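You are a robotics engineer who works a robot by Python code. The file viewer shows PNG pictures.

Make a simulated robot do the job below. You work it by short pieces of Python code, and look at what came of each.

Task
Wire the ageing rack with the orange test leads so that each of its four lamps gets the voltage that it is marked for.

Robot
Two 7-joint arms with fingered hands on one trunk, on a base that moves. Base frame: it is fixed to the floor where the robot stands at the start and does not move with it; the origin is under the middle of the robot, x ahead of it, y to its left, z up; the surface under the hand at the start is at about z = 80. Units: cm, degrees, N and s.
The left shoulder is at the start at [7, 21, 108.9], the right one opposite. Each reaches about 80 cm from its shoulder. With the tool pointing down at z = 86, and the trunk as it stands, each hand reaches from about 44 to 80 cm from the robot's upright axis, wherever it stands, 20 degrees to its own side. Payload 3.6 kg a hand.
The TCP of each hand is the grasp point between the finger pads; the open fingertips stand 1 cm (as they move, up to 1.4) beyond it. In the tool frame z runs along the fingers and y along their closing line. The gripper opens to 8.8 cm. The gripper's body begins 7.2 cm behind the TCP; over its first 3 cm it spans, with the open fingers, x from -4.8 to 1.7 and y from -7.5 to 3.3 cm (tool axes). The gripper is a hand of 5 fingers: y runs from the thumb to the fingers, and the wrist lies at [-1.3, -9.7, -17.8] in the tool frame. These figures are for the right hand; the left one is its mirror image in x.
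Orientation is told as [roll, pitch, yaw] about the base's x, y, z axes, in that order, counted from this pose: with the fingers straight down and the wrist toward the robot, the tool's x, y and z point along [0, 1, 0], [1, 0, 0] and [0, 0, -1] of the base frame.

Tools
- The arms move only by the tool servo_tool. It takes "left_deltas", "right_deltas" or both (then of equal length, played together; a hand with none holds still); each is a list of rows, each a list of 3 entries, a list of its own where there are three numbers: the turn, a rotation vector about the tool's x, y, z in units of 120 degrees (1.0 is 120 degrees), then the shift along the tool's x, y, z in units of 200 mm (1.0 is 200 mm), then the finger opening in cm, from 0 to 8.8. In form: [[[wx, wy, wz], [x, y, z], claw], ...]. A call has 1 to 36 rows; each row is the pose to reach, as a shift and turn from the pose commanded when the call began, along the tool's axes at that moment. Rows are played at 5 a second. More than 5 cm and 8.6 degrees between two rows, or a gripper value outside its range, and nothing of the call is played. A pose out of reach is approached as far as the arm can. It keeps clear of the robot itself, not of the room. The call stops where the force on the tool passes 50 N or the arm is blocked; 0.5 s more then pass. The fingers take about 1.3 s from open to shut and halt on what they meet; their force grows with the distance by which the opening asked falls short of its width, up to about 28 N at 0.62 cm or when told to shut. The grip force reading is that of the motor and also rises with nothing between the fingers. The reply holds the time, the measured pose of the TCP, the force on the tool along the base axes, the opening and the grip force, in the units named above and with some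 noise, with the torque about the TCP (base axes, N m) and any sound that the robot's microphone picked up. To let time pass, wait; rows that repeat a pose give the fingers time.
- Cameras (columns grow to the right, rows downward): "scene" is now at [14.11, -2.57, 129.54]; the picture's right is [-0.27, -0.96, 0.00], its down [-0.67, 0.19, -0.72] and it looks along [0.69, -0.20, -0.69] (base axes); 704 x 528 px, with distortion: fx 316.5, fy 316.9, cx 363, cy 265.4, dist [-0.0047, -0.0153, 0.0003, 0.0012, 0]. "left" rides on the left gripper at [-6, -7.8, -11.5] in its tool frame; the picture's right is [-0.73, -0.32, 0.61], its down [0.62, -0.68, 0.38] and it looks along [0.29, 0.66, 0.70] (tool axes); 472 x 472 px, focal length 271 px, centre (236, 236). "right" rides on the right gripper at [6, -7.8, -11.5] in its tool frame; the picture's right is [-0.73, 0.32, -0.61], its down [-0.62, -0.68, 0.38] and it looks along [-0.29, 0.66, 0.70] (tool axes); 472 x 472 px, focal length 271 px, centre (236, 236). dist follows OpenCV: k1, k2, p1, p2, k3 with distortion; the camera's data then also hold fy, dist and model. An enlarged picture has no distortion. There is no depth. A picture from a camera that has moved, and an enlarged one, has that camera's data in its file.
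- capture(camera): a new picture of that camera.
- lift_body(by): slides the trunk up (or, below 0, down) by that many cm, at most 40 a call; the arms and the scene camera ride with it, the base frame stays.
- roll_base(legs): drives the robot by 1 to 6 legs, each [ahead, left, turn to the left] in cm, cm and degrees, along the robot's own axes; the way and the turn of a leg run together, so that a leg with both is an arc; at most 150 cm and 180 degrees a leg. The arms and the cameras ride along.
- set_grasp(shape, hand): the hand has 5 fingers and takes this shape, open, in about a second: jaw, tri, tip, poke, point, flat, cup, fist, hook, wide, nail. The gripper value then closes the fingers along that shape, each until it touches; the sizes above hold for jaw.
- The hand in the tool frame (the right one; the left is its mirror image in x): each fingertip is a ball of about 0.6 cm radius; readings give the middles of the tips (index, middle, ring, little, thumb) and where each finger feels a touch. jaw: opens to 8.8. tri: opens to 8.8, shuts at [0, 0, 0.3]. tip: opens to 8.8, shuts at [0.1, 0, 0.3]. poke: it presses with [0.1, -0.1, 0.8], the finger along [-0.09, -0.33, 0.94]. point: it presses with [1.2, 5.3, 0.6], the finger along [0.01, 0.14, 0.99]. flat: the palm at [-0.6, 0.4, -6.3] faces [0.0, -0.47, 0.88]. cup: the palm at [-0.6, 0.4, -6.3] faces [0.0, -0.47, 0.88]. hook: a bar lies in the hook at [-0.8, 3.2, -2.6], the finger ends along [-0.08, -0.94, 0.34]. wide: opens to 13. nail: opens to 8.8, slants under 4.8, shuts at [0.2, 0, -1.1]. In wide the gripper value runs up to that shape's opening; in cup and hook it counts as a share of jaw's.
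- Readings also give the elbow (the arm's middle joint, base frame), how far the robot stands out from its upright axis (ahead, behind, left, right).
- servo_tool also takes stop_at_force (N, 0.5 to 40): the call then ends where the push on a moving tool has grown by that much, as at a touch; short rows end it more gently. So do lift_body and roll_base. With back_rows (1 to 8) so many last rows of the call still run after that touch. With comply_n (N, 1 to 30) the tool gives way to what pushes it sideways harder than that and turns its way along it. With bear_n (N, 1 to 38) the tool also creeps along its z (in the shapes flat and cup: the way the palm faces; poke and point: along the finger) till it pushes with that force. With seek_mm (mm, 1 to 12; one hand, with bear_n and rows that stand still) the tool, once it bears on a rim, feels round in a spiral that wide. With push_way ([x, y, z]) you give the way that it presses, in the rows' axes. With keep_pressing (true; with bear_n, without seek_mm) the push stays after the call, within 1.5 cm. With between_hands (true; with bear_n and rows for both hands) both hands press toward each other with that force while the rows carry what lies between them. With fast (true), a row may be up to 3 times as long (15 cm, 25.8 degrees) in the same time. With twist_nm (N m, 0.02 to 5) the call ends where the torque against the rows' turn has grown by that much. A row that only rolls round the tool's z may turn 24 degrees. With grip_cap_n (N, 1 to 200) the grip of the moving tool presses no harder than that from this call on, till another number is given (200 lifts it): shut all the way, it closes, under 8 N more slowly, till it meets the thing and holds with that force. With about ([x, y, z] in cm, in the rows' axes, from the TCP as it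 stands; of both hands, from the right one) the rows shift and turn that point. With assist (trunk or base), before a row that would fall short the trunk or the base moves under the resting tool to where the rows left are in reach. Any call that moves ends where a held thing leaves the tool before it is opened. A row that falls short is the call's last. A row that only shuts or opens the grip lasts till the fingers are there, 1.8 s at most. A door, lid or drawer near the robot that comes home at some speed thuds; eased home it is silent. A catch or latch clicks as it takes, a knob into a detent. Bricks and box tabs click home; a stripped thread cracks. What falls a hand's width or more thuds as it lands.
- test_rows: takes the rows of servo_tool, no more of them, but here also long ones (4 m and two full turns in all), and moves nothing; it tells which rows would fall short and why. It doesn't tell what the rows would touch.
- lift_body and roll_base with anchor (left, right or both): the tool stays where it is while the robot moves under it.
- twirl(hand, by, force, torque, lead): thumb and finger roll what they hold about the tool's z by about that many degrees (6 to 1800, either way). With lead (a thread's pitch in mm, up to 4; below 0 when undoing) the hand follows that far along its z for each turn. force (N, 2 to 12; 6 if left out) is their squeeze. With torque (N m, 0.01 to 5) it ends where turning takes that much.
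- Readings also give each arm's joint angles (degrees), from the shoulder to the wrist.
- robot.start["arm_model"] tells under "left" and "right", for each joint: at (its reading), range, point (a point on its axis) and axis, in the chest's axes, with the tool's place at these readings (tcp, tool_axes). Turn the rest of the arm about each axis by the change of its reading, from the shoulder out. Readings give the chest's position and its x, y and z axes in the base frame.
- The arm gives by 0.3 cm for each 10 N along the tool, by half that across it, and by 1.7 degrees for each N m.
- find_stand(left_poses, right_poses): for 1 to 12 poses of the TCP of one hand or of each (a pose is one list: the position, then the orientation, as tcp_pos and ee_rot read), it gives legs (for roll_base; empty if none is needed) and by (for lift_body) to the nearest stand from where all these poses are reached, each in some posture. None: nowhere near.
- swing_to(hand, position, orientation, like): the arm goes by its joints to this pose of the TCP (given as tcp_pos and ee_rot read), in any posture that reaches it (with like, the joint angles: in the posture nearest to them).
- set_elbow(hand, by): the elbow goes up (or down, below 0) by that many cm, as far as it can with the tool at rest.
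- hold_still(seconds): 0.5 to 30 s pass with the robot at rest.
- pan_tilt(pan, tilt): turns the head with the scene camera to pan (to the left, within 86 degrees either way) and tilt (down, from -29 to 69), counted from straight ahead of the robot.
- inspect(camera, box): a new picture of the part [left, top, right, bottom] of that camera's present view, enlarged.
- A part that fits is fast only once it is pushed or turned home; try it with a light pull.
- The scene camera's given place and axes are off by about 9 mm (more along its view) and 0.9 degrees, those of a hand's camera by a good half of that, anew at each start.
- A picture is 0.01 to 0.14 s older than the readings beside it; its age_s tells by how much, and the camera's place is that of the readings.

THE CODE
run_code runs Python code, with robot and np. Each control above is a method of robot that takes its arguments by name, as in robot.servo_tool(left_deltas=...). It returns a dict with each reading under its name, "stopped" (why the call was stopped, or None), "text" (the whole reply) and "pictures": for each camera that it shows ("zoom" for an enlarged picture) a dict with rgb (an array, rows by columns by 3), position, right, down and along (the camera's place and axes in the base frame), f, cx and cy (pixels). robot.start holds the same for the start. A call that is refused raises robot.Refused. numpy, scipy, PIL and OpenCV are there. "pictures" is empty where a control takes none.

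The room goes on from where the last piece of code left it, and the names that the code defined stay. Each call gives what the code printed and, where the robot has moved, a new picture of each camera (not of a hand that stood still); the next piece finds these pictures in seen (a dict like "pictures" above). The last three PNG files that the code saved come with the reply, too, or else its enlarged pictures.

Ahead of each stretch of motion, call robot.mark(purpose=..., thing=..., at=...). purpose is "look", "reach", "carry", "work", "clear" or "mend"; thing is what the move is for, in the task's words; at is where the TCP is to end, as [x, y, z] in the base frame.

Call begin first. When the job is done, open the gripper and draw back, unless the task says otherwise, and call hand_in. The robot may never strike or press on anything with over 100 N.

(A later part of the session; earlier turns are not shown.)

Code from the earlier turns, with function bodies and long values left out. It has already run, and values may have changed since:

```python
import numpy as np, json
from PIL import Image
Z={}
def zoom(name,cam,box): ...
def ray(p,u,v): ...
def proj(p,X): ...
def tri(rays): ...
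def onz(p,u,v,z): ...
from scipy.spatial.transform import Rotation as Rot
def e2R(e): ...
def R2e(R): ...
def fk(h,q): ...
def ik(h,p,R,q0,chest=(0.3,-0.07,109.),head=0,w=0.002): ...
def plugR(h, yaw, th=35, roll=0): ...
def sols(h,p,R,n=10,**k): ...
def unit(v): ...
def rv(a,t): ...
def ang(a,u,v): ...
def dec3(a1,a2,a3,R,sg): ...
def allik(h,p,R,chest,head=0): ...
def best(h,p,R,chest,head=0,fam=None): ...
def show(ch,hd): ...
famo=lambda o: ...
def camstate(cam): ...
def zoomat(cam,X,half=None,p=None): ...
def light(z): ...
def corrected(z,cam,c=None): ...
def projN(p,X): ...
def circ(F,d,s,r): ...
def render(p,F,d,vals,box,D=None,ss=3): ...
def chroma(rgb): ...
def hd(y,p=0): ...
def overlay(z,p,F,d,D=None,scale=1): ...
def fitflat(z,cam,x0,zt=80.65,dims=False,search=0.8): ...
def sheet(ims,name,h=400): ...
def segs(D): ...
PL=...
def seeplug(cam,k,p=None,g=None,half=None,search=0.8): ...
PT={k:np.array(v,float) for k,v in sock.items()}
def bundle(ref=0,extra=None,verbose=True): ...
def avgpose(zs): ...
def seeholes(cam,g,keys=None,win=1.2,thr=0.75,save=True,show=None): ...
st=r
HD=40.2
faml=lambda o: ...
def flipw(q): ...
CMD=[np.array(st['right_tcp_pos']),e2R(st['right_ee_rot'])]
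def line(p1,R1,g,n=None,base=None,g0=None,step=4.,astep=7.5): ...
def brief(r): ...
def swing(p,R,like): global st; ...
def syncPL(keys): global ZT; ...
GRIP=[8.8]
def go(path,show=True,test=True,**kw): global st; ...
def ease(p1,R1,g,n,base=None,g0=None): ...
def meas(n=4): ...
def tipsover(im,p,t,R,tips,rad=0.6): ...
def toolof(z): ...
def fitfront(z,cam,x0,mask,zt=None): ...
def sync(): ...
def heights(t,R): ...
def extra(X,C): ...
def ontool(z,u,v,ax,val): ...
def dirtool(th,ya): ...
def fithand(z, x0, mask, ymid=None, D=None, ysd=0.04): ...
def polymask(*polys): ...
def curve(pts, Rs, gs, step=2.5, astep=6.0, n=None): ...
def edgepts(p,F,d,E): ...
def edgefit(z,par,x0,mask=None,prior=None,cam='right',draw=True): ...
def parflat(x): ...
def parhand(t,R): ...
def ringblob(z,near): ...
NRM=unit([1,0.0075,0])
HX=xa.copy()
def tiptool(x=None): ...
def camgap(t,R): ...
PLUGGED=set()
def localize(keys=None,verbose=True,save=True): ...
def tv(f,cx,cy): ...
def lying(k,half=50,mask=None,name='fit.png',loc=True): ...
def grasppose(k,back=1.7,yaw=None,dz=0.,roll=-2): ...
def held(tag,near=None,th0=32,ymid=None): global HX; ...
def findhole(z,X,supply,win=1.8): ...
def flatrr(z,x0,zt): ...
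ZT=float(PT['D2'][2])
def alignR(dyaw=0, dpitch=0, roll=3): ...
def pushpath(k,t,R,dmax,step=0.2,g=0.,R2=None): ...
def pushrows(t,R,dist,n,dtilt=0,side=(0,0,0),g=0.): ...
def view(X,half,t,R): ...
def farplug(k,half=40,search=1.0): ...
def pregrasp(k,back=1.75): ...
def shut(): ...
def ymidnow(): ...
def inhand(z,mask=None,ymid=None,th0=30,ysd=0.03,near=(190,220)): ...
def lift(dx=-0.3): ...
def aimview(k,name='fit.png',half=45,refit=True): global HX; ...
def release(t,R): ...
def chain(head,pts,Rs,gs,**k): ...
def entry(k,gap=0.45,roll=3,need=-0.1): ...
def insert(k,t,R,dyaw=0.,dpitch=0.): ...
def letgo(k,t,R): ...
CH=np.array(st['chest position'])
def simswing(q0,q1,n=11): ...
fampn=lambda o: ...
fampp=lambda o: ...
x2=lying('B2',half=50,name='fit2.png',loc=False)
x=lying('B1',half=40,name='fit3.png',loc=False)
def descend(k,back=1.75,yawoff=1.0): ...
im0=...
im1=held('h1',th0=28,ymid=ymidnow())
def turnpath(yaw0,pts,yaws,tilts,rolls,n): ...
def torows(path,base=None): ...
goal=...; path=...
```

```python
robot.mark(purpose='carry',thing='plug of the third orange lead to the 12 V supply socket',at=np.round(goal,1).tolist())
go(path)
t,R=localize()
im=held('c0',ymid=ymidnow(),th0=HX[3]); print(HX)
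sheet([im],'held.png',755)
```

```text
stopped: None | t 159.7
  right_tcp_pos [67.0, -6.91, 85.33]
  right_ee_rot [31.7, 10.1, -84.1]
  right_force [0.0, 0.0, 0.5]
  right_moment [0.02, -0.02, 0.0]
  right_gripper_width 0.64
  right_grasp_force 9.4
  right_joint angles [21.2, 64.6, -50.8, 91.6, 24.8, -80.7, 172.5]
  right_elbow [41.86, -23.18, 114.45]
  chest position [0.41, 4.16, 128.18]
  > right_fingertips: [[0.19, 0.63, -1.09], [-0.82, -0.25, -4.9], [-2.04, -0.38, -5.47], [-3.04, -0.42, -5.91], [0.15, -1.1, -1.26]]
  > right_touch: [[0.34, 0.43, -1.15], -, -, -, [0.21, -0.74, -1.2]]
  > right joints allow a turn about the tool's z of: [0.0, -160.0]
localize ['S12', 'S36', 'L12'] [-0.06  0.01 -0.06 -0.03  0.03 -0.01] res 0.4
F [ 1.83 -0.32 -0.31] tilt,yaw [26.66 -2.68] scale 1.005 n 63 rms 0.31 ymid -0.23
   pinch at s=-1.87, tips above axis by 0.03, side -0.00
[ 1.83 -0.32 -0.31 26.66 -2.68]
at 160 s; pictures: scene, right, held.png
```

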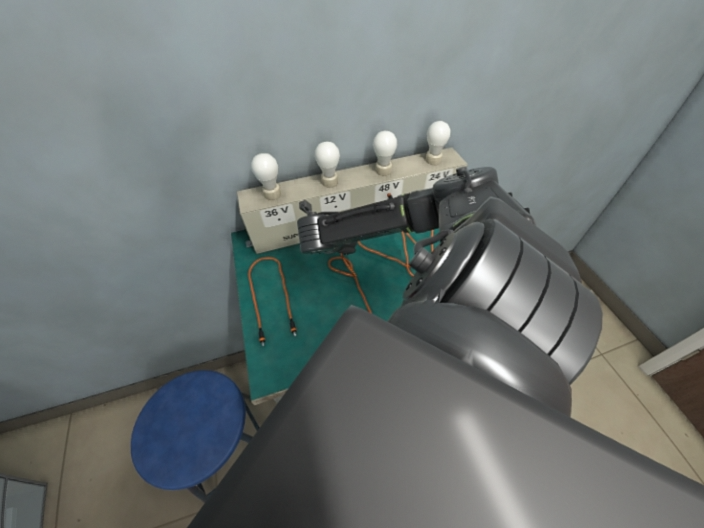

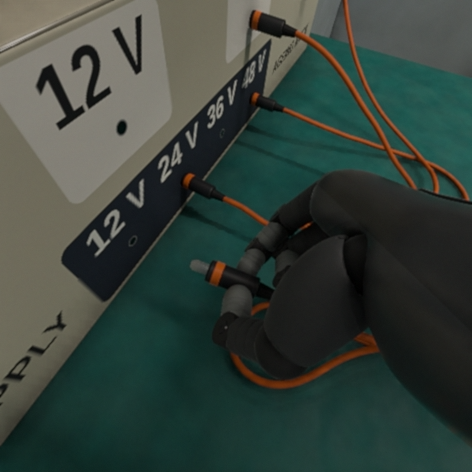

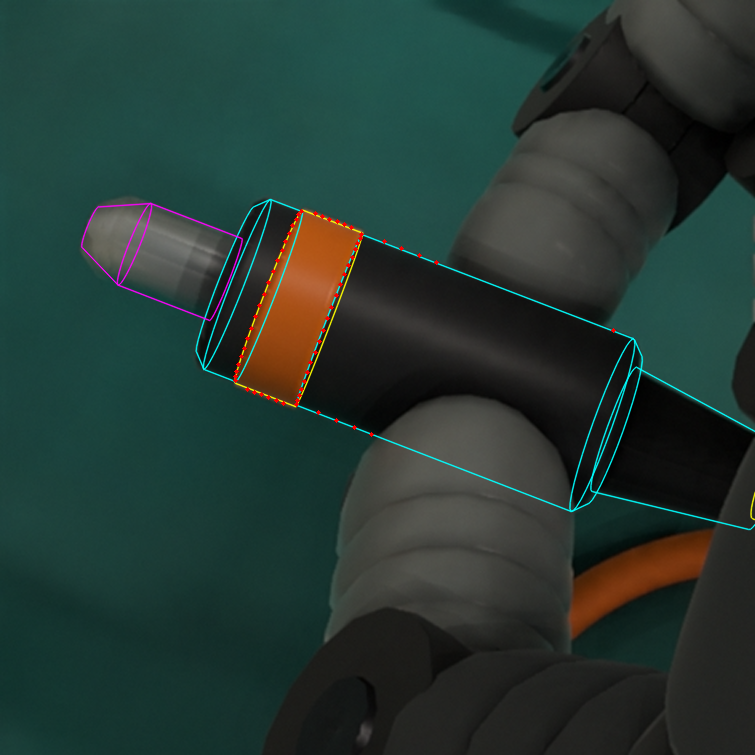

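```python
for roll in (6,8,10,12,15):
    g,R1=entry('S12',roll=roll)
    p=ease(g,R1,0,6)
    fin=(g+(0.45+0.92+0.5)*NRM,R1,0)
    print(roll,np.round(g,2),np.round(R2e(R1),1) if 'R2e' in globals() else '', robot.test_rows(right_deltas=torows(p+[fin]))['text'][:300])
```

```text
entry misalign 2.5 final camgap 0.06
6 [71.79 -7.85 82.06] [ 28.9   6.1 -89.5] every row is in reach
right fingertips at the last pose, as now bent (base frame): [[73.4, -8.6, 83.2], [70.6, -8.0, 86.1], [69.2, -7.9, 86.0], [68.1, -7.8, 85.9], [73.2, -6.8, 83.5]]
entry misalign 2.5 final camgap 0.04
8 [71.79 -7.81 82.06] [ 28.8   8.1 -89.4] every row is in reach
right fingertips at the last pose, as now bent (base frame): [[73.4, -8.6, 83.2], [70.6, -8.1, 86.1], [69.2, -8.0, 86.0], [68.1, -7.9, 85.9], [73.2, -6.8, 83.5]]
entry misalign 2.5 final camgap 0.03
10 [71.79 -7.77 82.06] [ 28.7  10.1 -89.3] every row is in reach
right fingertips at the last pose, as now bent (base frame): [[73.4, -8.6, 83.2], [70.6, -8.2, 86.1], [69.2, -8.1, 86.0], [68.1, -8.0, 85.9], [73.2, -6.8, 83.5]]
entry misalign 2.5 final camgap 0.02
12 [71.79 -7.73 82.06] [ 28.6  12.1 -89.3] every row is in reach
right fingertips at the last pose, as now bent (base frame): [[73.4, -8.6, 83.1], [70.6, -8.3, 86.1], [69.2, -8.2, 86.0], [68.1, -8.1, 85.9], [73.2, -6.8, 83.5]]
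entry misalign 2.5 final camgap -0.00
15 [71.78 -7.67 82.06] [ 28.5  15.1 -89.2] every row is in reach
right fingertips at the last pose, as now bent (base frame): [[73.4, -8.6, 83.1], [70.6, -8.4, 86.0], [69.2, -8.3, 86.0], [68.1, -8.2, 85.9], [73.2, -6.8, 83.6]]
at 160 s; pictures: scene
```

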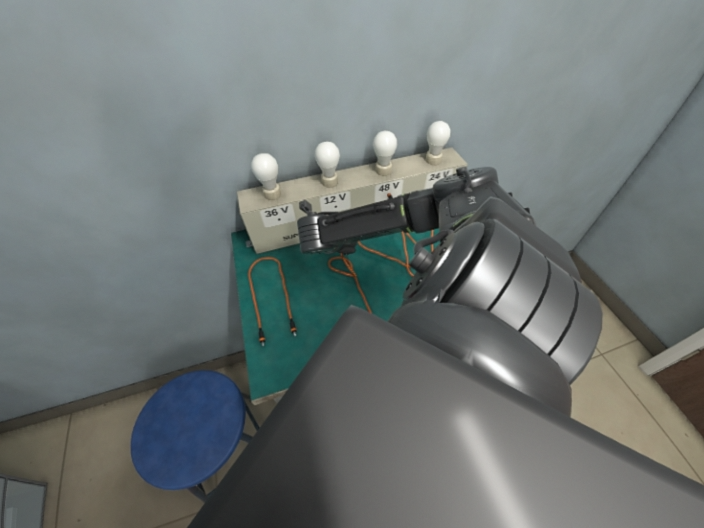

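```python
goal,R1=entry('S12',roll=10)
go(ease(goal,R1,0,7),stop_at_force=None) if False else go(ease(goal,R1,0,7))
t,R=aimview('S12')
```

```text
entry misalign 2.5 final camgap 0.03
stopped: None | t 161.7
  right_tcp_pos [71.76, -7.68, 82.08]
  right_ee_rot [28.7, 9.7, -89.7]
  right_force [-0.8, 0.3, -0.4]
  right_moment [0.0, 0.05, -0.05]
  right_gripper_width 0.63
  right_grasp_force 8.9
  right_joint angles [28.0, 54.9, -50.0, 69.9, 26.3, -76.2, 163.1]
  right_elbow [42.54, -18.19, 111.74]
  chest position [0.44, 4.19, 128.18]
  > right_fingertips: [[0.19, 0.63, -1.09], [-0.82, -0.25, -4.9], [-2.04, -0.38, -5.47], [-3.04, -0.42, -5.91], [0.15, -1.1, -1.26]]
  > right_touch: [[0.32, 0.38, -1.1], -, -, -, [0.09, -0.71, -1.13]]
  > right joints allow a turn about the tool's z of: [30.0, -140.0]
localize ['S12', 'S36', 'L12'] [-0.03  0.06 -0.13 -0.03  0.01 -0.03] res 0.4
F [ 1.81 -0.3  -0.27] tilt,yaw [28.29 -2.13] scale 1.002 n 63 rms 0.52 ymid -0.23
tip-hole [-0.51  0.01 -0.04] F-hole [-1.42 -0.03 -0.05] plug yaw,pitch [2.55 0.81] camgap 1.81
at 162 s; pictures: scene, right, fit.png
```

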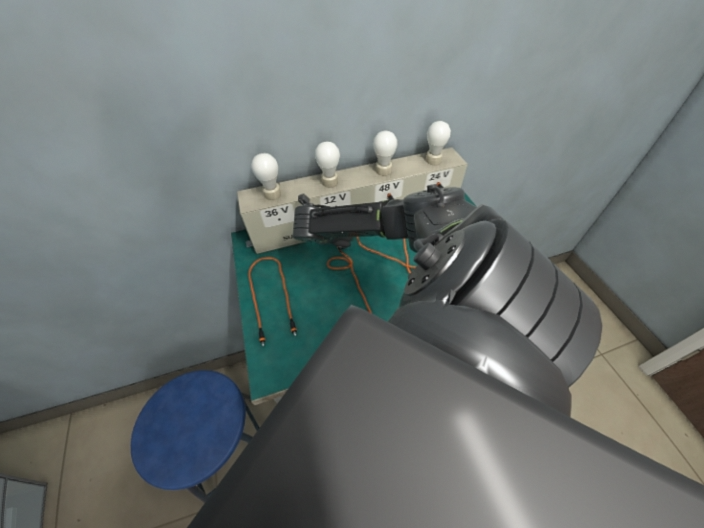

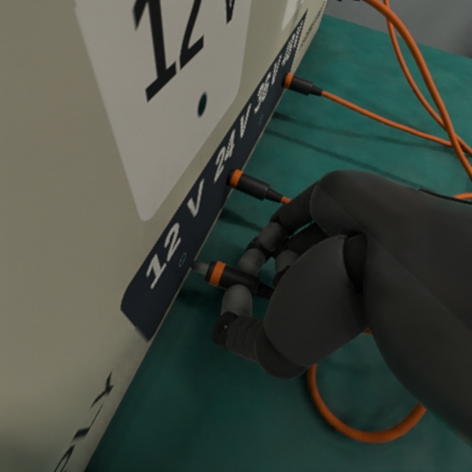

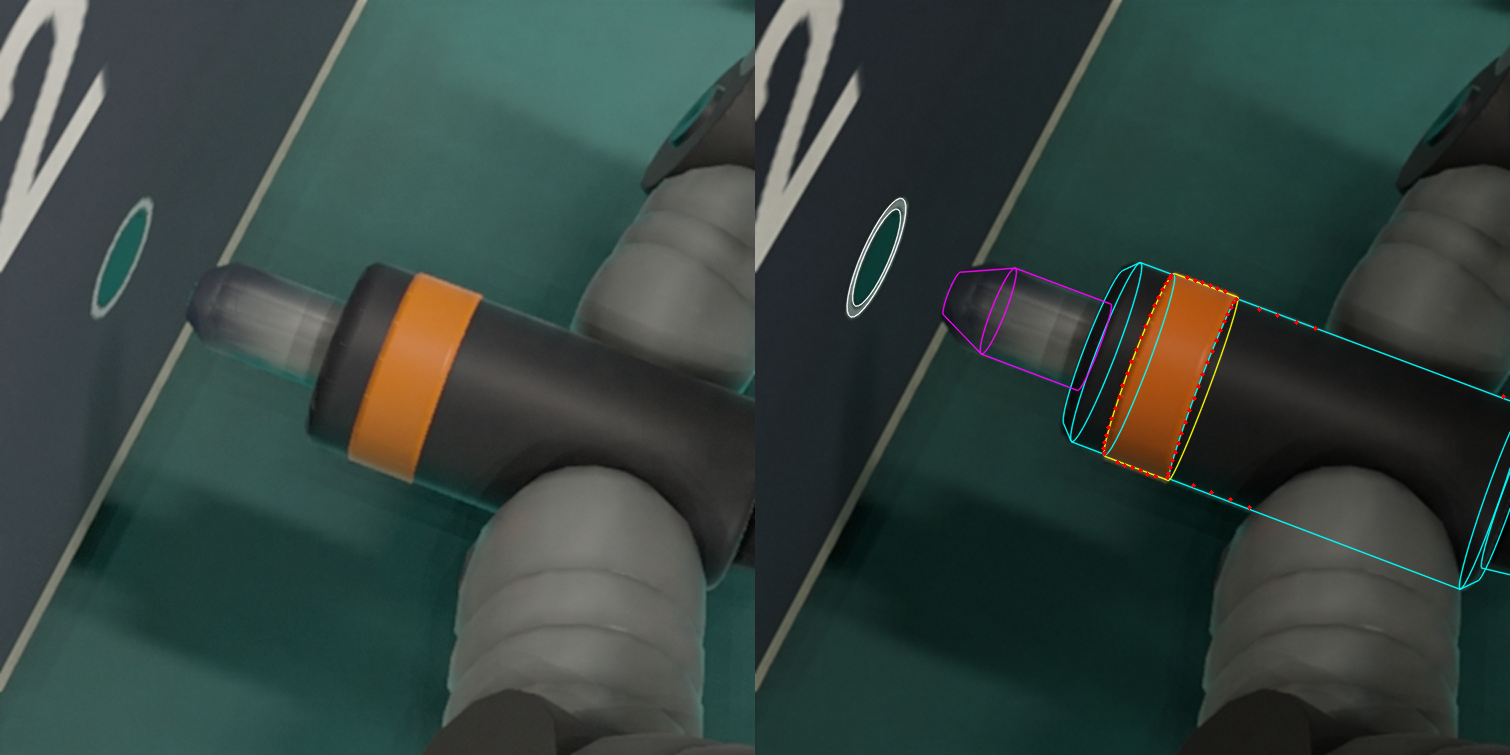

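```python
t,R=insert('S12',t,R,dyaw=-0.5,dpitch=1.0)
print(st['text'][-600:])
```

```text
mouth: None [-2.4, 0.0, -0.9] 15.6
localize ['S36', 'L12'] [ 0.17  0.1  -0.11 -0.05  0.01  0.1 ] res 0.6
F [ 1.69 -0.36 -0.24] tilt,yaw [30.87 -3.64] scale 1.002 n 61 rms 0.57 ymid -0.25
tip-hole [ 0.18  0.03 -0.01] F-hole [-0.74 -0.03 -0.  ] plug yaw,pitch [ 3.92 -0.3 ] camgap 1.25
push: rest 0.74, extra tilt 1.7 [-0.    0.11 -0.01]
stopped: None | t 165.1
  right_tcp_pos [73.6, -7.62, 82.0]
  right_ee_rot [31.3, 10.1, -89.9]
  right_force [-12.1, -1.6, -0.8]
  right_moment [-0.01, -0.09, -0.06]
  right_gripper_width 0.48
  right_grasp_force 20.3
  right_joint angles [30.0, 52.4, -49.8, 64.2, 23.9, -73.4, 162.8]
  right_elbow [42.79, -17.21, 111.18]
  chest position [0.15, 4.1, 128.05]
  > right_fingertips: [[0.19, 0.63, -1.09], [-0.82, -0.25, -4.9], [-2.04, -0.38, -5.47], [-3.04, -0.42, -5.91], [-0.06, -0.98, -1.17]]
  > right_touch: [[0.33, 0.4, -1.02], -, -, -, [0.04, -0.64, -1.06]]
  > right joints allow a turn about the tool's z of: [50.0, -130.0]
  > heard: snap
localize ['S36', 'L12'] [ 0.01  0.02 -0.04  0.02 -0.    0.02] res 0.2
F [ 1.44 -0.31 -0.36] tilt,yaw [30.37 -4.74] scale 1.003 n 59 rms 0.42 ymid -0.18
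tip-hole [ 0.93 -0.03 -0.09] F-hole [ 0.01 -0.11 -0.12] plug yaw,pitch [4.63 1.76] camgap 0.52
5, -4.9], [-2.04, -0.38, -5.47], [-3.04, -0.42, -5.91], [-0.06, -0.98, -1.17]]
right_touch: [[0.33, 0.4, -1.02], -, -, -, [0.04, -0.64, -1.06]]
right_joint angles: [30.0, 52.4, -49.8, 64.2, 23.9, -73.4, 162.8]
right_elbow: [42.79, -17.21, 111.18]
right joints allow a turn about the tool's z of: [50.0, -130.0]
trunk travel left (down, up): [-81.6, 12.4]
robot x, y, heading: [-0.22, 3.91, 40.2]
stands out: [61.5, 26.7, 41.2, 59.7]
chest position: [0.15, 4.1, 128.05]
chest axes: [[0.7637, 0.6455, -0.0011], [-0.6455, 0.7637, 0.0001], [0.0009, 0.0006, 1.0]]
head pan, tilt: [-59.9, 51.9]
heard: snap
at 165 s; pictures: scene, right, mouth.png, fit.png
```

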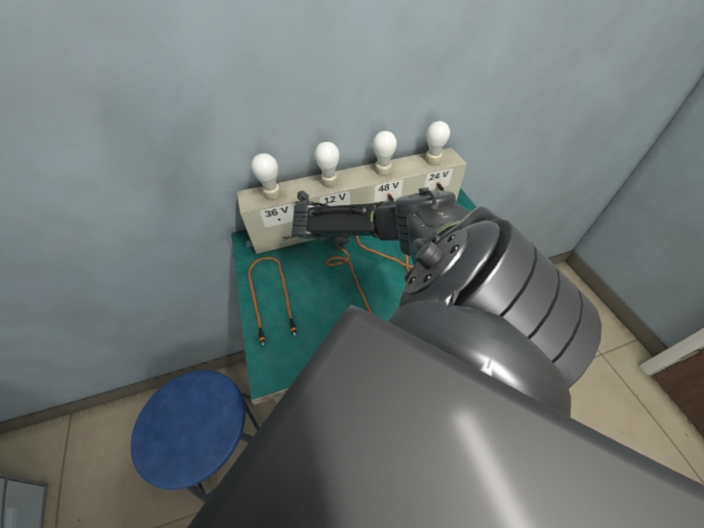

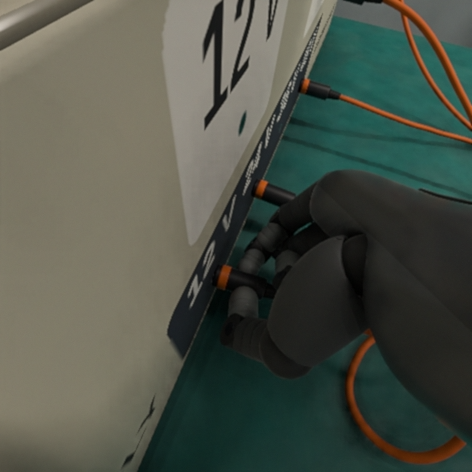

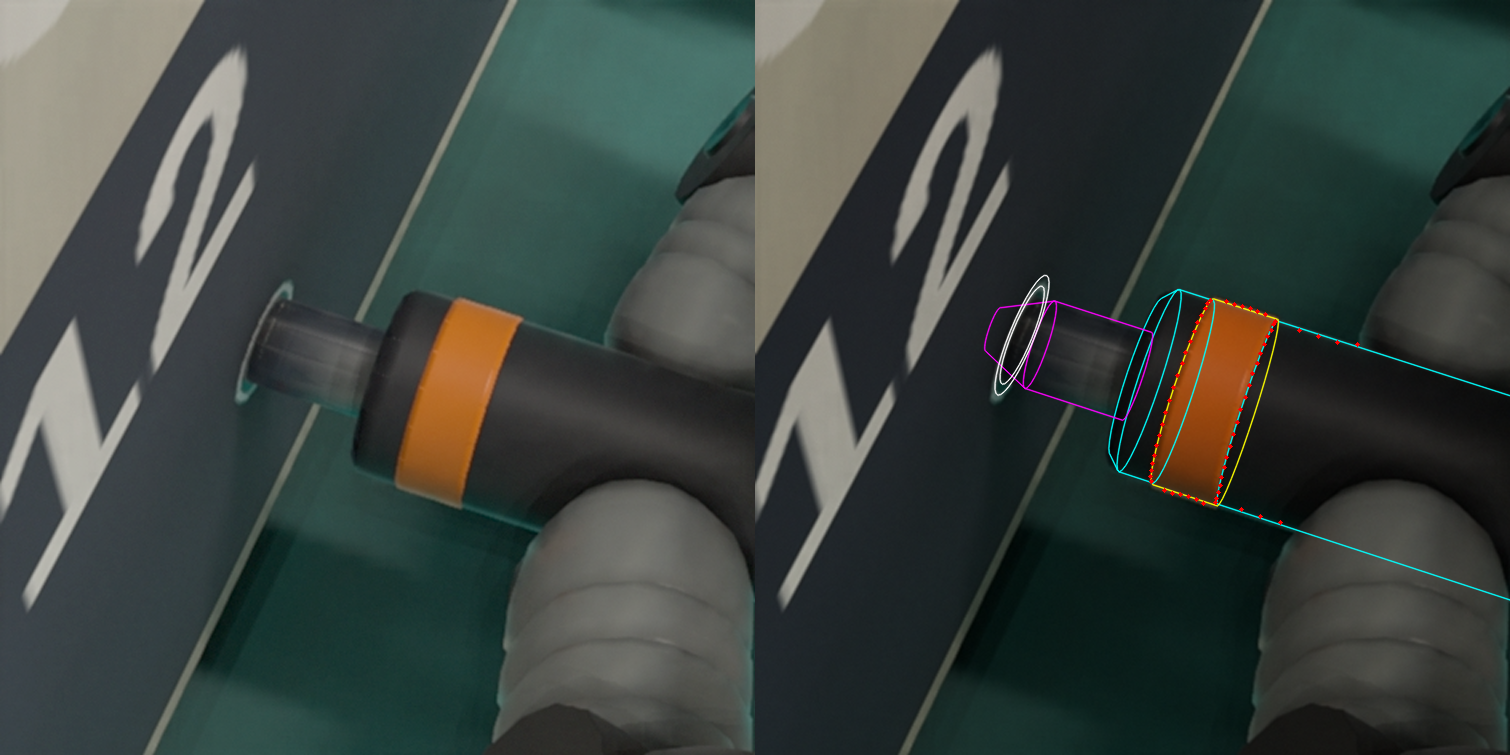

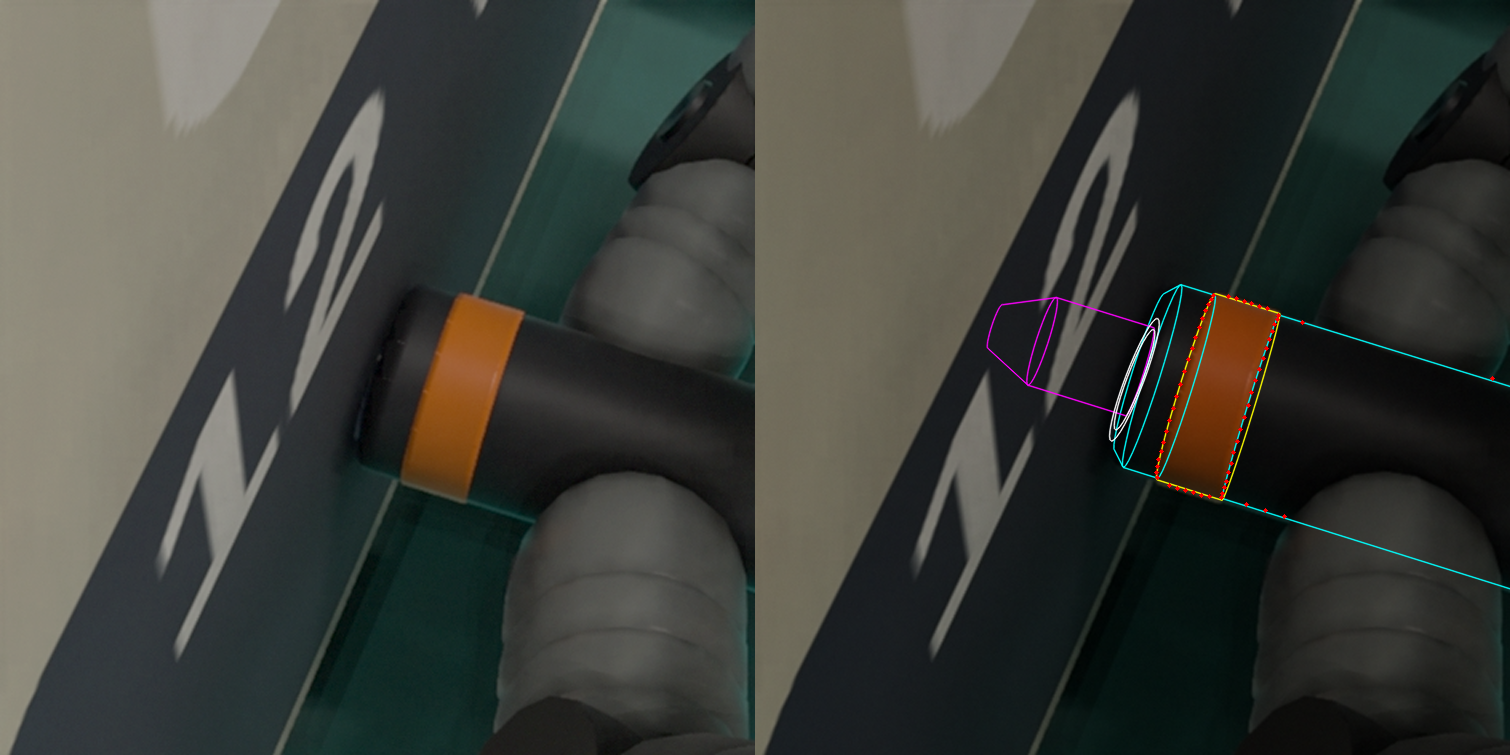

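```python
PLUGGED.add('S12')
t,R=letgo('S12',t,R)
print(t, R2e(R), st['right_joint angles'])
print(PL)
zoom('sc','scene',[300,220,430,350])
```

```text
let go: None [-0.1, 0.2, -0.1]
[72.58 -7.73 84.13] [ 31.42  10.09 -89.74] [27.9, 56.3, -48.5, 72.6, 25.0, -77.6, 164.6]
{'A1': [np.float64(47.713484194498925), np.float64(15.647559790354743), 180], 'A2': [np.float64(47.811778764718255), np.float64(8.45160278944723), 180.3], 'B1': [np.float64(40.7057211873372), np.float64(-3.954062268940994), np.float64(184.42228289439484)], 'B2': [np.float64(41.25355518942252), np.float64(-11.142170671846415), np.float64(184.6164784306298)], 'C1': [np.float64(69.56366298202366), np.float64(-15.973730903172962), np.float64(-15.59272368059347)], 'C2': [np.float64(66.82775433528525), np.float64(-28.72520333362513), np.float64(-9.252524006838565)], 'D1': [np.float64(73.65627779150479), np.float64(-13.67945491629575), np.float64(18.717076442414093)], 'D2': [np.float64(69.16451387340969), np.float64(-43.28532795666262), np.float64(-25.630443950172257)]}
sc (525, 704, 3) 1277.8 344.0 183.3
at 167 s; pictures: scene, right, sc.png
```

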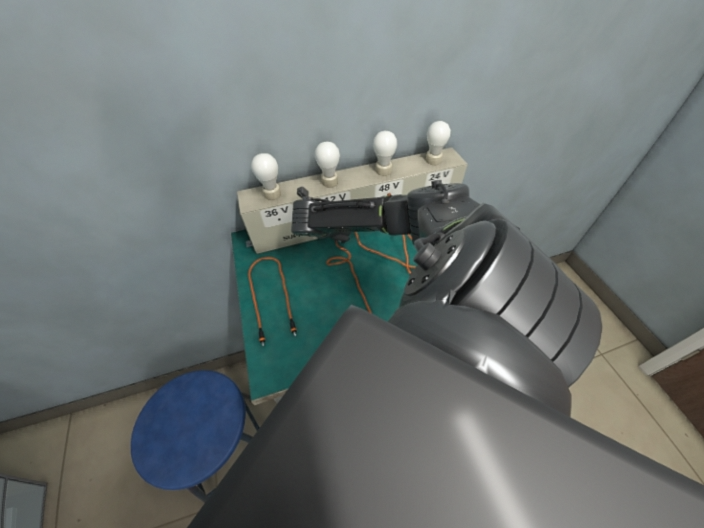

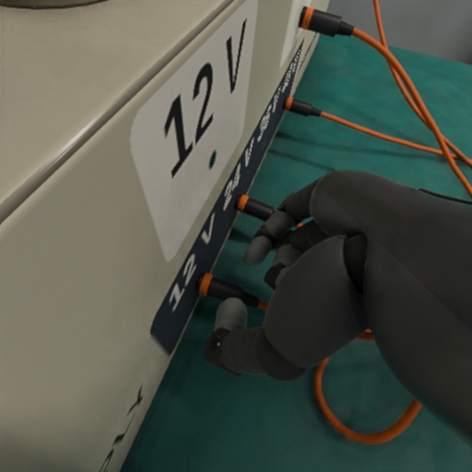

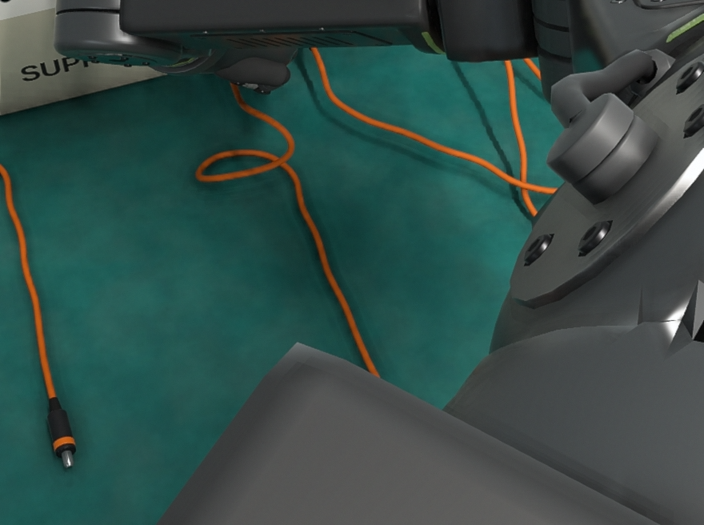

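```python
zc=corrected(Z['sc'],'scene') if 'sc' in Z else None
print(list(Z.keys()))
if zc is not None:
    for uv in [(375,375),(340,295),(300,200),(200,175),(292,145)]: print(uv,np.round(onz(zc,uv[0],uv[1],80.3),1))
TILT=32
pp,Rg,pg=pregrasp('B2'); print(pp,R2e(Rg))
def trial(pts,yaws,tilts,rolls,g,n):
    P=curve(pts,[plugR('right',y,tl,ro) for y,tl,ro in zip(yaws,tilts,rolls)],[g]*len(pts),step=3,astep=6.5,n=n)
    rows=torows(P)
    try: txt=robot.test_rows(right_deltas=rows)['text']
    except Exception as e: txt=str(e)
    a=[CMD]+P; ml=max(np.linalg.norm(a[i+1][0]-a[i][0]) for i in range(len(P))); ma=max(np.degrees(Rot.from_matrix(a[i][1].T@a[i+1][1]).magnitude()) for i in range(len(P)))
    print('max step %.1f cm %.1f deg'%(ml,ma),txt[:400]); return P
hi=pp+[1.0,0,3.5]
path=trial([[67,-6.5,88],[62,-3,91],[56,-1,92],[50,-3,91],[46,-8,88.5],hi],[8,40,85,130,168,184.6],[32]*6,[10,15,12,5,0,0.5],2.3,32)
```

```text
['sA', 'sB', 'sC', 'lA', 'lB', 'rA', 'sR', 'fL', 'fR', 'fr', 'fl', 'fR2', 'fr2', 'ft1', 'ft2', 'hand', 'g', 'g2', 'g3', 'g4', 'g5', 'aim', 'ly', 'h0', 'h1', 'seat', 'sc', 'hc', 'c0']
(375, 375) [47.1 -9.8 80.3]
(340, 295) [53.1 -9.6 80.3]
(300, 200) [60.9 -9.6 80.3]
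(200, 175) [65.  -3.9 80.3]
(292, 145) [ 65.5 -10.5  80.3]
[ 43.8  -10.83  81.5 ] [32.    0.5  94.62]
max step 2.2 cm 7.2 deg every row is in reach
right fingertips at the last pose, as now bent (base frame): [[44.9, -8.9, 85.8], [47.4, -10.7, 87.9], [49.0, -10.9, 87.8], [50.0, -10.9, 87.7], [45.2, -12.5, 86.0]]
at 167 s; pictures: scene
```

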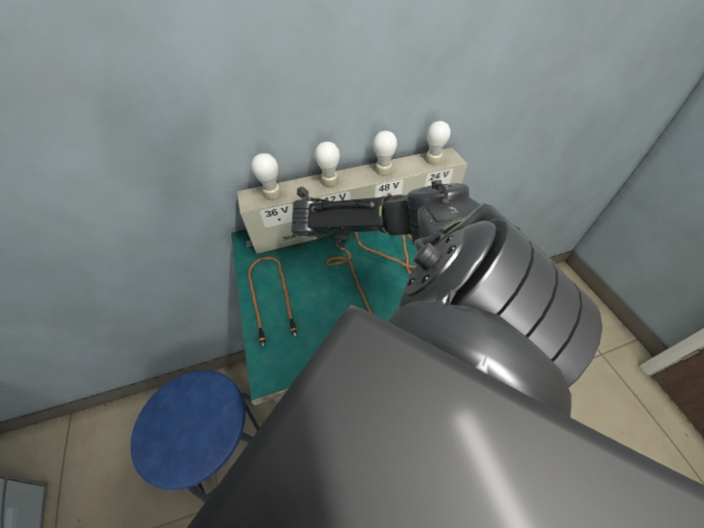

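```python
robot.mark(purpose='reach',thing='other plug of the third orange lead',at=np.round(pg,1).tolist())
go(path)
t,R=sync(); print(t,R2e(R))
zoom('hc','right',[140,200,320,380])
```

```text
stopped: None | t 173.9
  right_tcp_pos [44.82, -10.72, 84.95]
  right_ee_rot [32.1, 0.5, 94.6]
  right_force [-0.5, -1.0, 0.1]
  right_moment [0.0, 0.02, 0.05]
  right_gripper_width 2.31
  right_grasp_force 0.1
  right_joint angles [40.3, 84.3, -95.3, 84.7, -27.6, 55.6, 90.5]
  right_elbow [41.37, -28.08, 123.09]
  chest position [0.49, 4.19, 128.1]
  > right_fingertips: [[0.16, 1.74, -0.97], [-0.69, -0.31, -4.01], [-2.11, -0.51, -4.77], [-2.94, -0.68, -5.19], [0.3, -1.78, -1.1]]
  > right joints allow a turn about the tool's z of: [40.0, -30.0]
[ 44.71 -10.74  84.91] [32.19  0.51 94.67]
hc (472, 472, 3) 711.8 251.7 94.4
at 174 s; pictures: scene, right, hc.png
```

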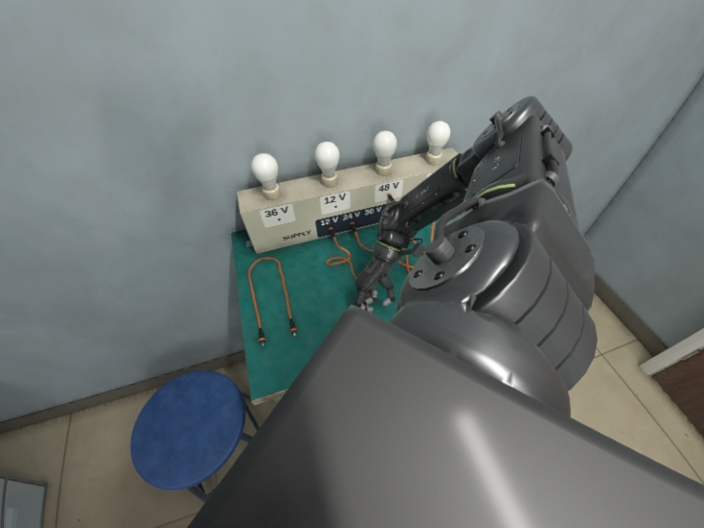

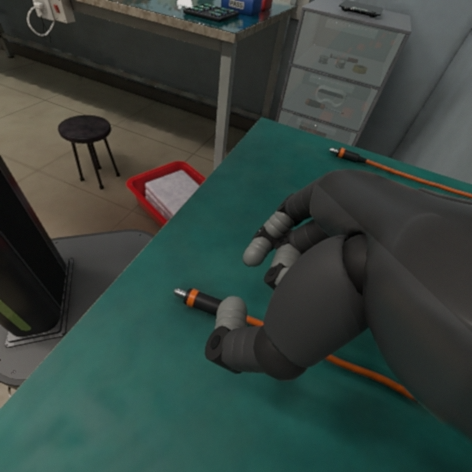

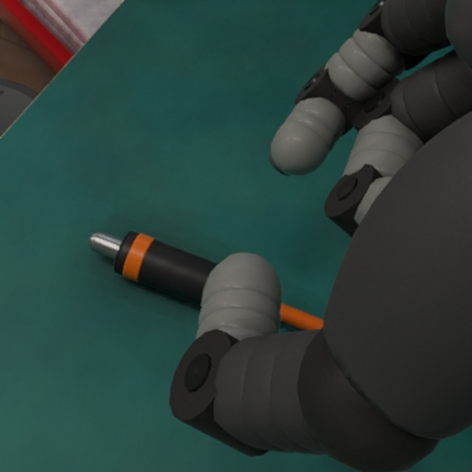

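```python
zc=corrected(Z['hc'],'right')
a=onz(zc,122,252,ZT); b=onz(zc,320,324,80.3); print(a,b,np.degrees(np.arctan2(a[1]-b[1],a[0]-b[0])))
PL['B2']=[a[0],a[1],float(np.degrees(np.arctan2(a[1]-b[1],a[0]-b[0]))%360)]
x=lying('B2',half=40,loc=False)
```

```text
[ 41.56 -10.4   80.68] [46.94 -9.65 80.3 ] -172.0860964873833
B2 [ 41.55 -10.37 184.81] was [ 41.56 -10.4  187.91] sd [0.   0.   0.18] n 72 rms 0.87
at 174 s; pictures: fit.png
```

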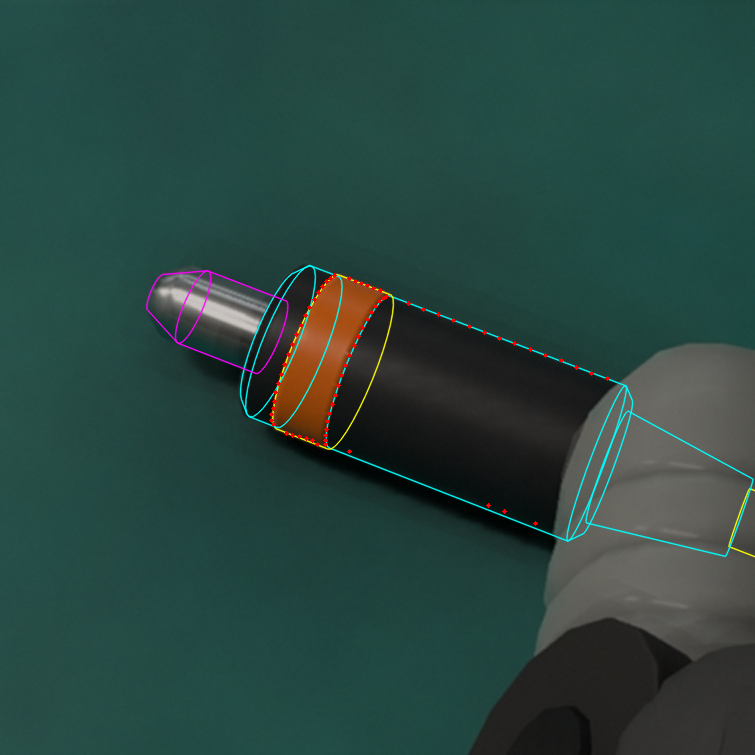

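```python
PL['B2']=list(x)
HXs=HX.copy()
for tl in (24,28,32):
  for ro in (10,20,30):
    HX=np.array([1.75,-0.28,-0.25,tl,-2.0]); R1=alignR(1,1,ro); g=PT['L12']+0.9*NRM-R1@tiptool()
    P=curve([[46,-7,88],[50,-3,92],[56,-2,94],[62,-4,94],[67,-8,92],g],[plugR('right',y,tl,r) for y,r in zip([170,130,85,40,6],[0,5,12,max(15,ro),ro])]+[R1],[2.3]*6,n=36)
    print(tl,ro,robot.test_rows(right_deltas=torows(P))['text'].split('\n')[0][:220])
HX=HXs
```

```text
24 10 every row is in reach
24 20 every row is in reach
24 30 every row is in reach
28 10 every row is in reach
28 20 every row is in reach
28 30 every row is in reach
32 10 right hand would fall short: row 32, 33 (row 32: joint 6, 7 at its end (1 is at the shoulder); short by 1.0 cm and 5.0 degrees; another posture of the arm reaches the last pose; with assist the robot looks for a place fr
32 20 every row is in reach
32 30 every row is in reach
at 174 s; pictures: scene
```

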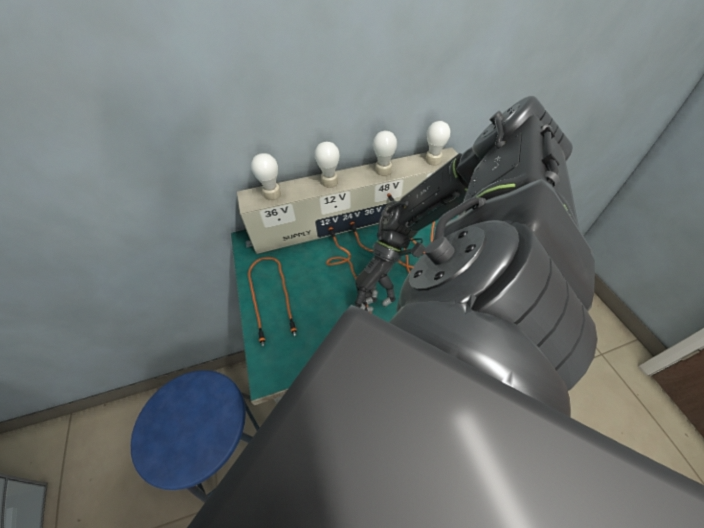

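```python
TILT=28
t,R=descend('B2',back=1.75)
x=lying('B2',half=45,loc=False)
print(st['right_fingertips'])
```

```text
down: touch [ 0.16 -0.12  0.02] [0.7, 0.5, 0.8] [[-0.23, 1.25, -0.48], None, None, None, None]
B2 [ 41.66 -10.18 184.74] was [ 41.55 -10.37 184.81] sd [0.   0.   0.18] n 79 rms 0.85
[[0.24, 1.68, -1.11], [-0.69, -0.31, -4.01], [-2.11, -0.51, -4.77], [-2.94, -0.68, -5.19], [0.3, -1.78, -1.1]]
at 177 s; pictures: scene, right, fit.png
```

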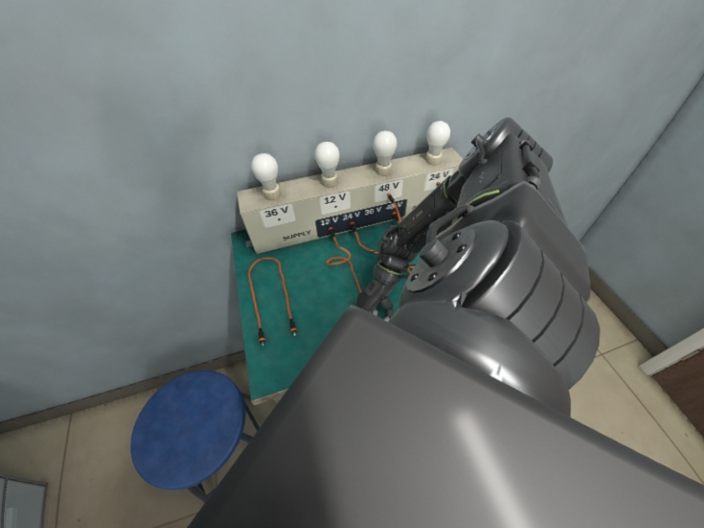

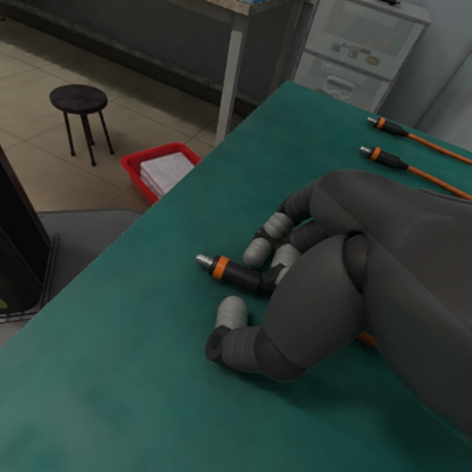

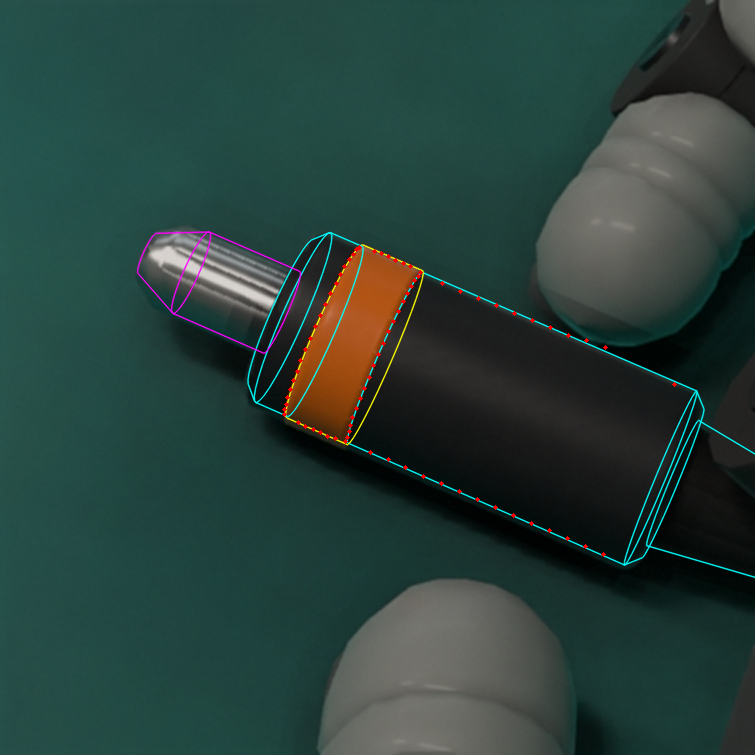

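```python
PL['B2']=list(x)
shut()
im=held('h0',ymid=ymidnow(),th0=TILT); print(HX); sheet([im],'held.png',755)
```

```text
stopped: None | t 178.5
  right_tcp_pos [43.1, -10.22, 79.56]
  right_ee_rot [27.9, 0.8, 95.9]
  right_force [-0.4, 0.3, 2.4]
  right_moment [-0.01, -0.01, -0.02]
  right_gripper_width 0.93
  right_grasp_force 5.0
  right_joint angles [34.6, 78.5, -96.2, 81.7, -24.3, 47.3, 81.8]
  right_elbow [41.61, -26.98, 120.67]
  chest position [0.44, 4.21, 128.09]
  > right_mean force: [-0.03, 0.8, 3.67]
  > right_fingertips: [[0.33, 0.89, -1.02], [-0.74, -0.29, -4.16], [-2.11, -0.57, -4.83], [-3.12, -0.7, -5.28], [0.25, -1.16, -1.13]]
  > right_touch: [[0.1, 0.64, -0.86], -, -, -, [0.05, -0.93, -0.97]]
  > right joints allow a turn about the tool's z of: [30.0, -50.0]
tips [42.96 -9.41 80.58] [ 43.29 -11.43  80.66]
touch [43.11 -9.65 80.33]
touch [ 43.37 -11.2   80.42]
F [ 1.77 -0.25 -0.24] tilt,yaw [27.56 -2.12] scale 1.000 n 64 rms 0.57 ymid -0.18
   pinch at s=-1.70, tips above axis by 0.06, side 0.05
[ 1.77 -0.25 -0.24 27.56 -2.12]
at 178 s; pictures: scene, right, held.png
```

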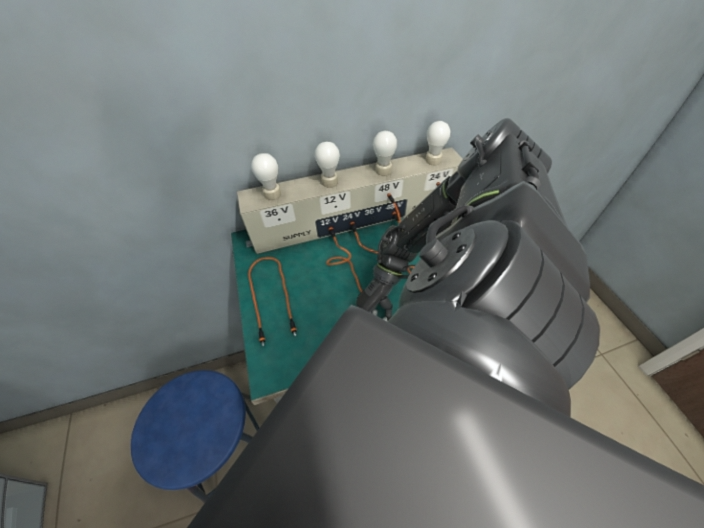

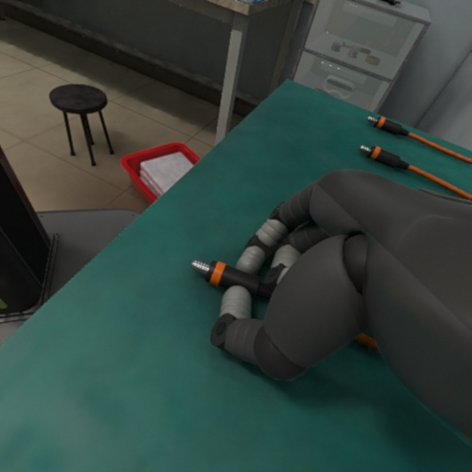

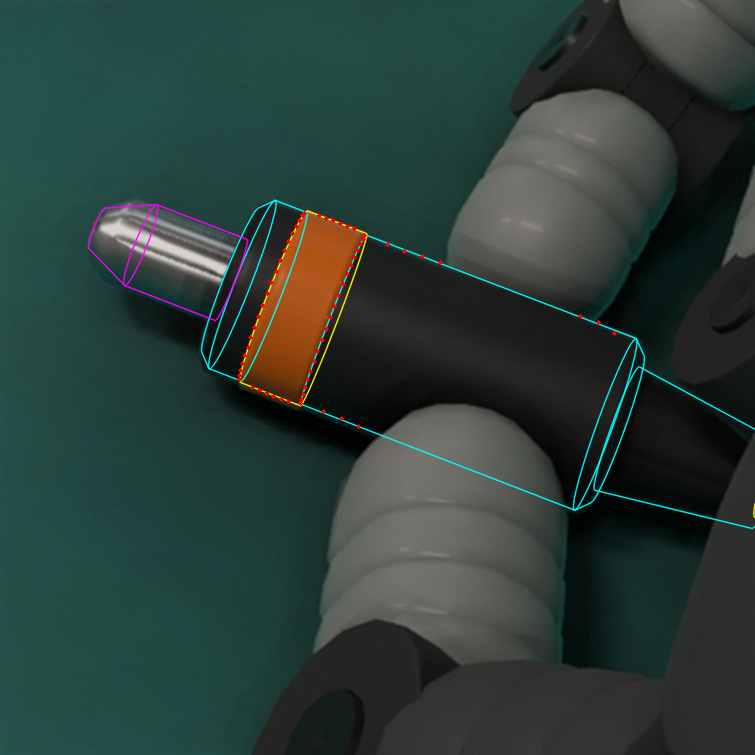

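```python
R1=alignR(1,1,18); goal=PT['L12']-0.45*NRM-R1@tiptool()
robot.mark(purpose='carry',thing='other plug of the third orange lead to the 12 V lamp socket',at=np.round(goal,1).tolist())
lift(-0.3)
im=held('h1',ymid=ymidnow(),th0=TILT); print(HX); sheet([im],'held.png',755)
t,R=sync()
R1=alignR(1,1,18); goal=PT['L12']-0.45*NRM-R1@tiptool(); print(goal)
pts=[[46,-7,87.5],[50,-3,91.5],[56,-2,93],[62,-4,93],goal+[-4.5,0.8,1.2]]
Rs=[plugR('right',y,TILT,r) for y,r in zip([170,130,85,40],[0,5,12,16])]+[Rot.from_euler('z',4,degrees=True).as_matrix()@R1]
path=curve(pts,Rs,[0.]*5,n=32)
a=[CMD]+path; print(max(np.degrees(Rot.from_matrix(a[i][1].T@a[i+1][1]).magnitude()) for i in range(len(path))))
print(robot.test_rows(right_deltas=torows(path+[(goal+[-2,0,0.3],R1,0.),(goal,R1,0.),(goal+2*NRM,R1,0.)]))['text'][:300])
```

```text
stopped: None | t 180.0
  right_tcp_pos [43.83, -10.22, 82.03]
  right_ee_rot [28.0, 0.8, 96.0]
  right_force [0.5, 0.5, -0.1]
  right_moment [0.02, 0.0, 0.01]
  right_gripper_width 0.68
  right_grasp_force 9.6
  right_joint angles [37.0, 82.1, -95.4, 85.5, -27.3, 48.4, 85.8]
  right_elbow [41.38, -27.57, 122.32]
  chest position [0.46, 4.19, 128.1]
  > right_fingertips: [[0.29, 0.77, -1.13], [-0.75, -0.17, -4.89], [-2.1, -0.43, -5.52], [-3.03, -0.52, -5.92], [0.26, -1.2, -1.17]]
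  > right_touch: [[0.27, 0.39, -1.05], -, -, -, [0.2, -0.66, -1.11]]
  > right joints allow a turn about the tool's z of: [30.0, -50.0]
F [ 1.78 -0.24 -0.26] tilt,yaw [25.61 -1.13] scale 1.002 n 63 rms 0.41 ymid -0.21
   pinch at s=-1.74, tips above axis by 0.15, side -0.01
[ 1.78 -0.24 -0.26 25.61 -1.13]
[71.78 -9.62 89.53]
6.819672506441258
every row is in reach
right fingertips at the last pose, as now bent (base frame): [[73.6, -10.7, 90.2], [71.0, -10.8, 93.3], [69.5, -10.5, 93.3], [68.4, -10.5, 93.3], [73.5, -9.0, 90.9]]
at 180 s; pictures: scene, right, held.png
```

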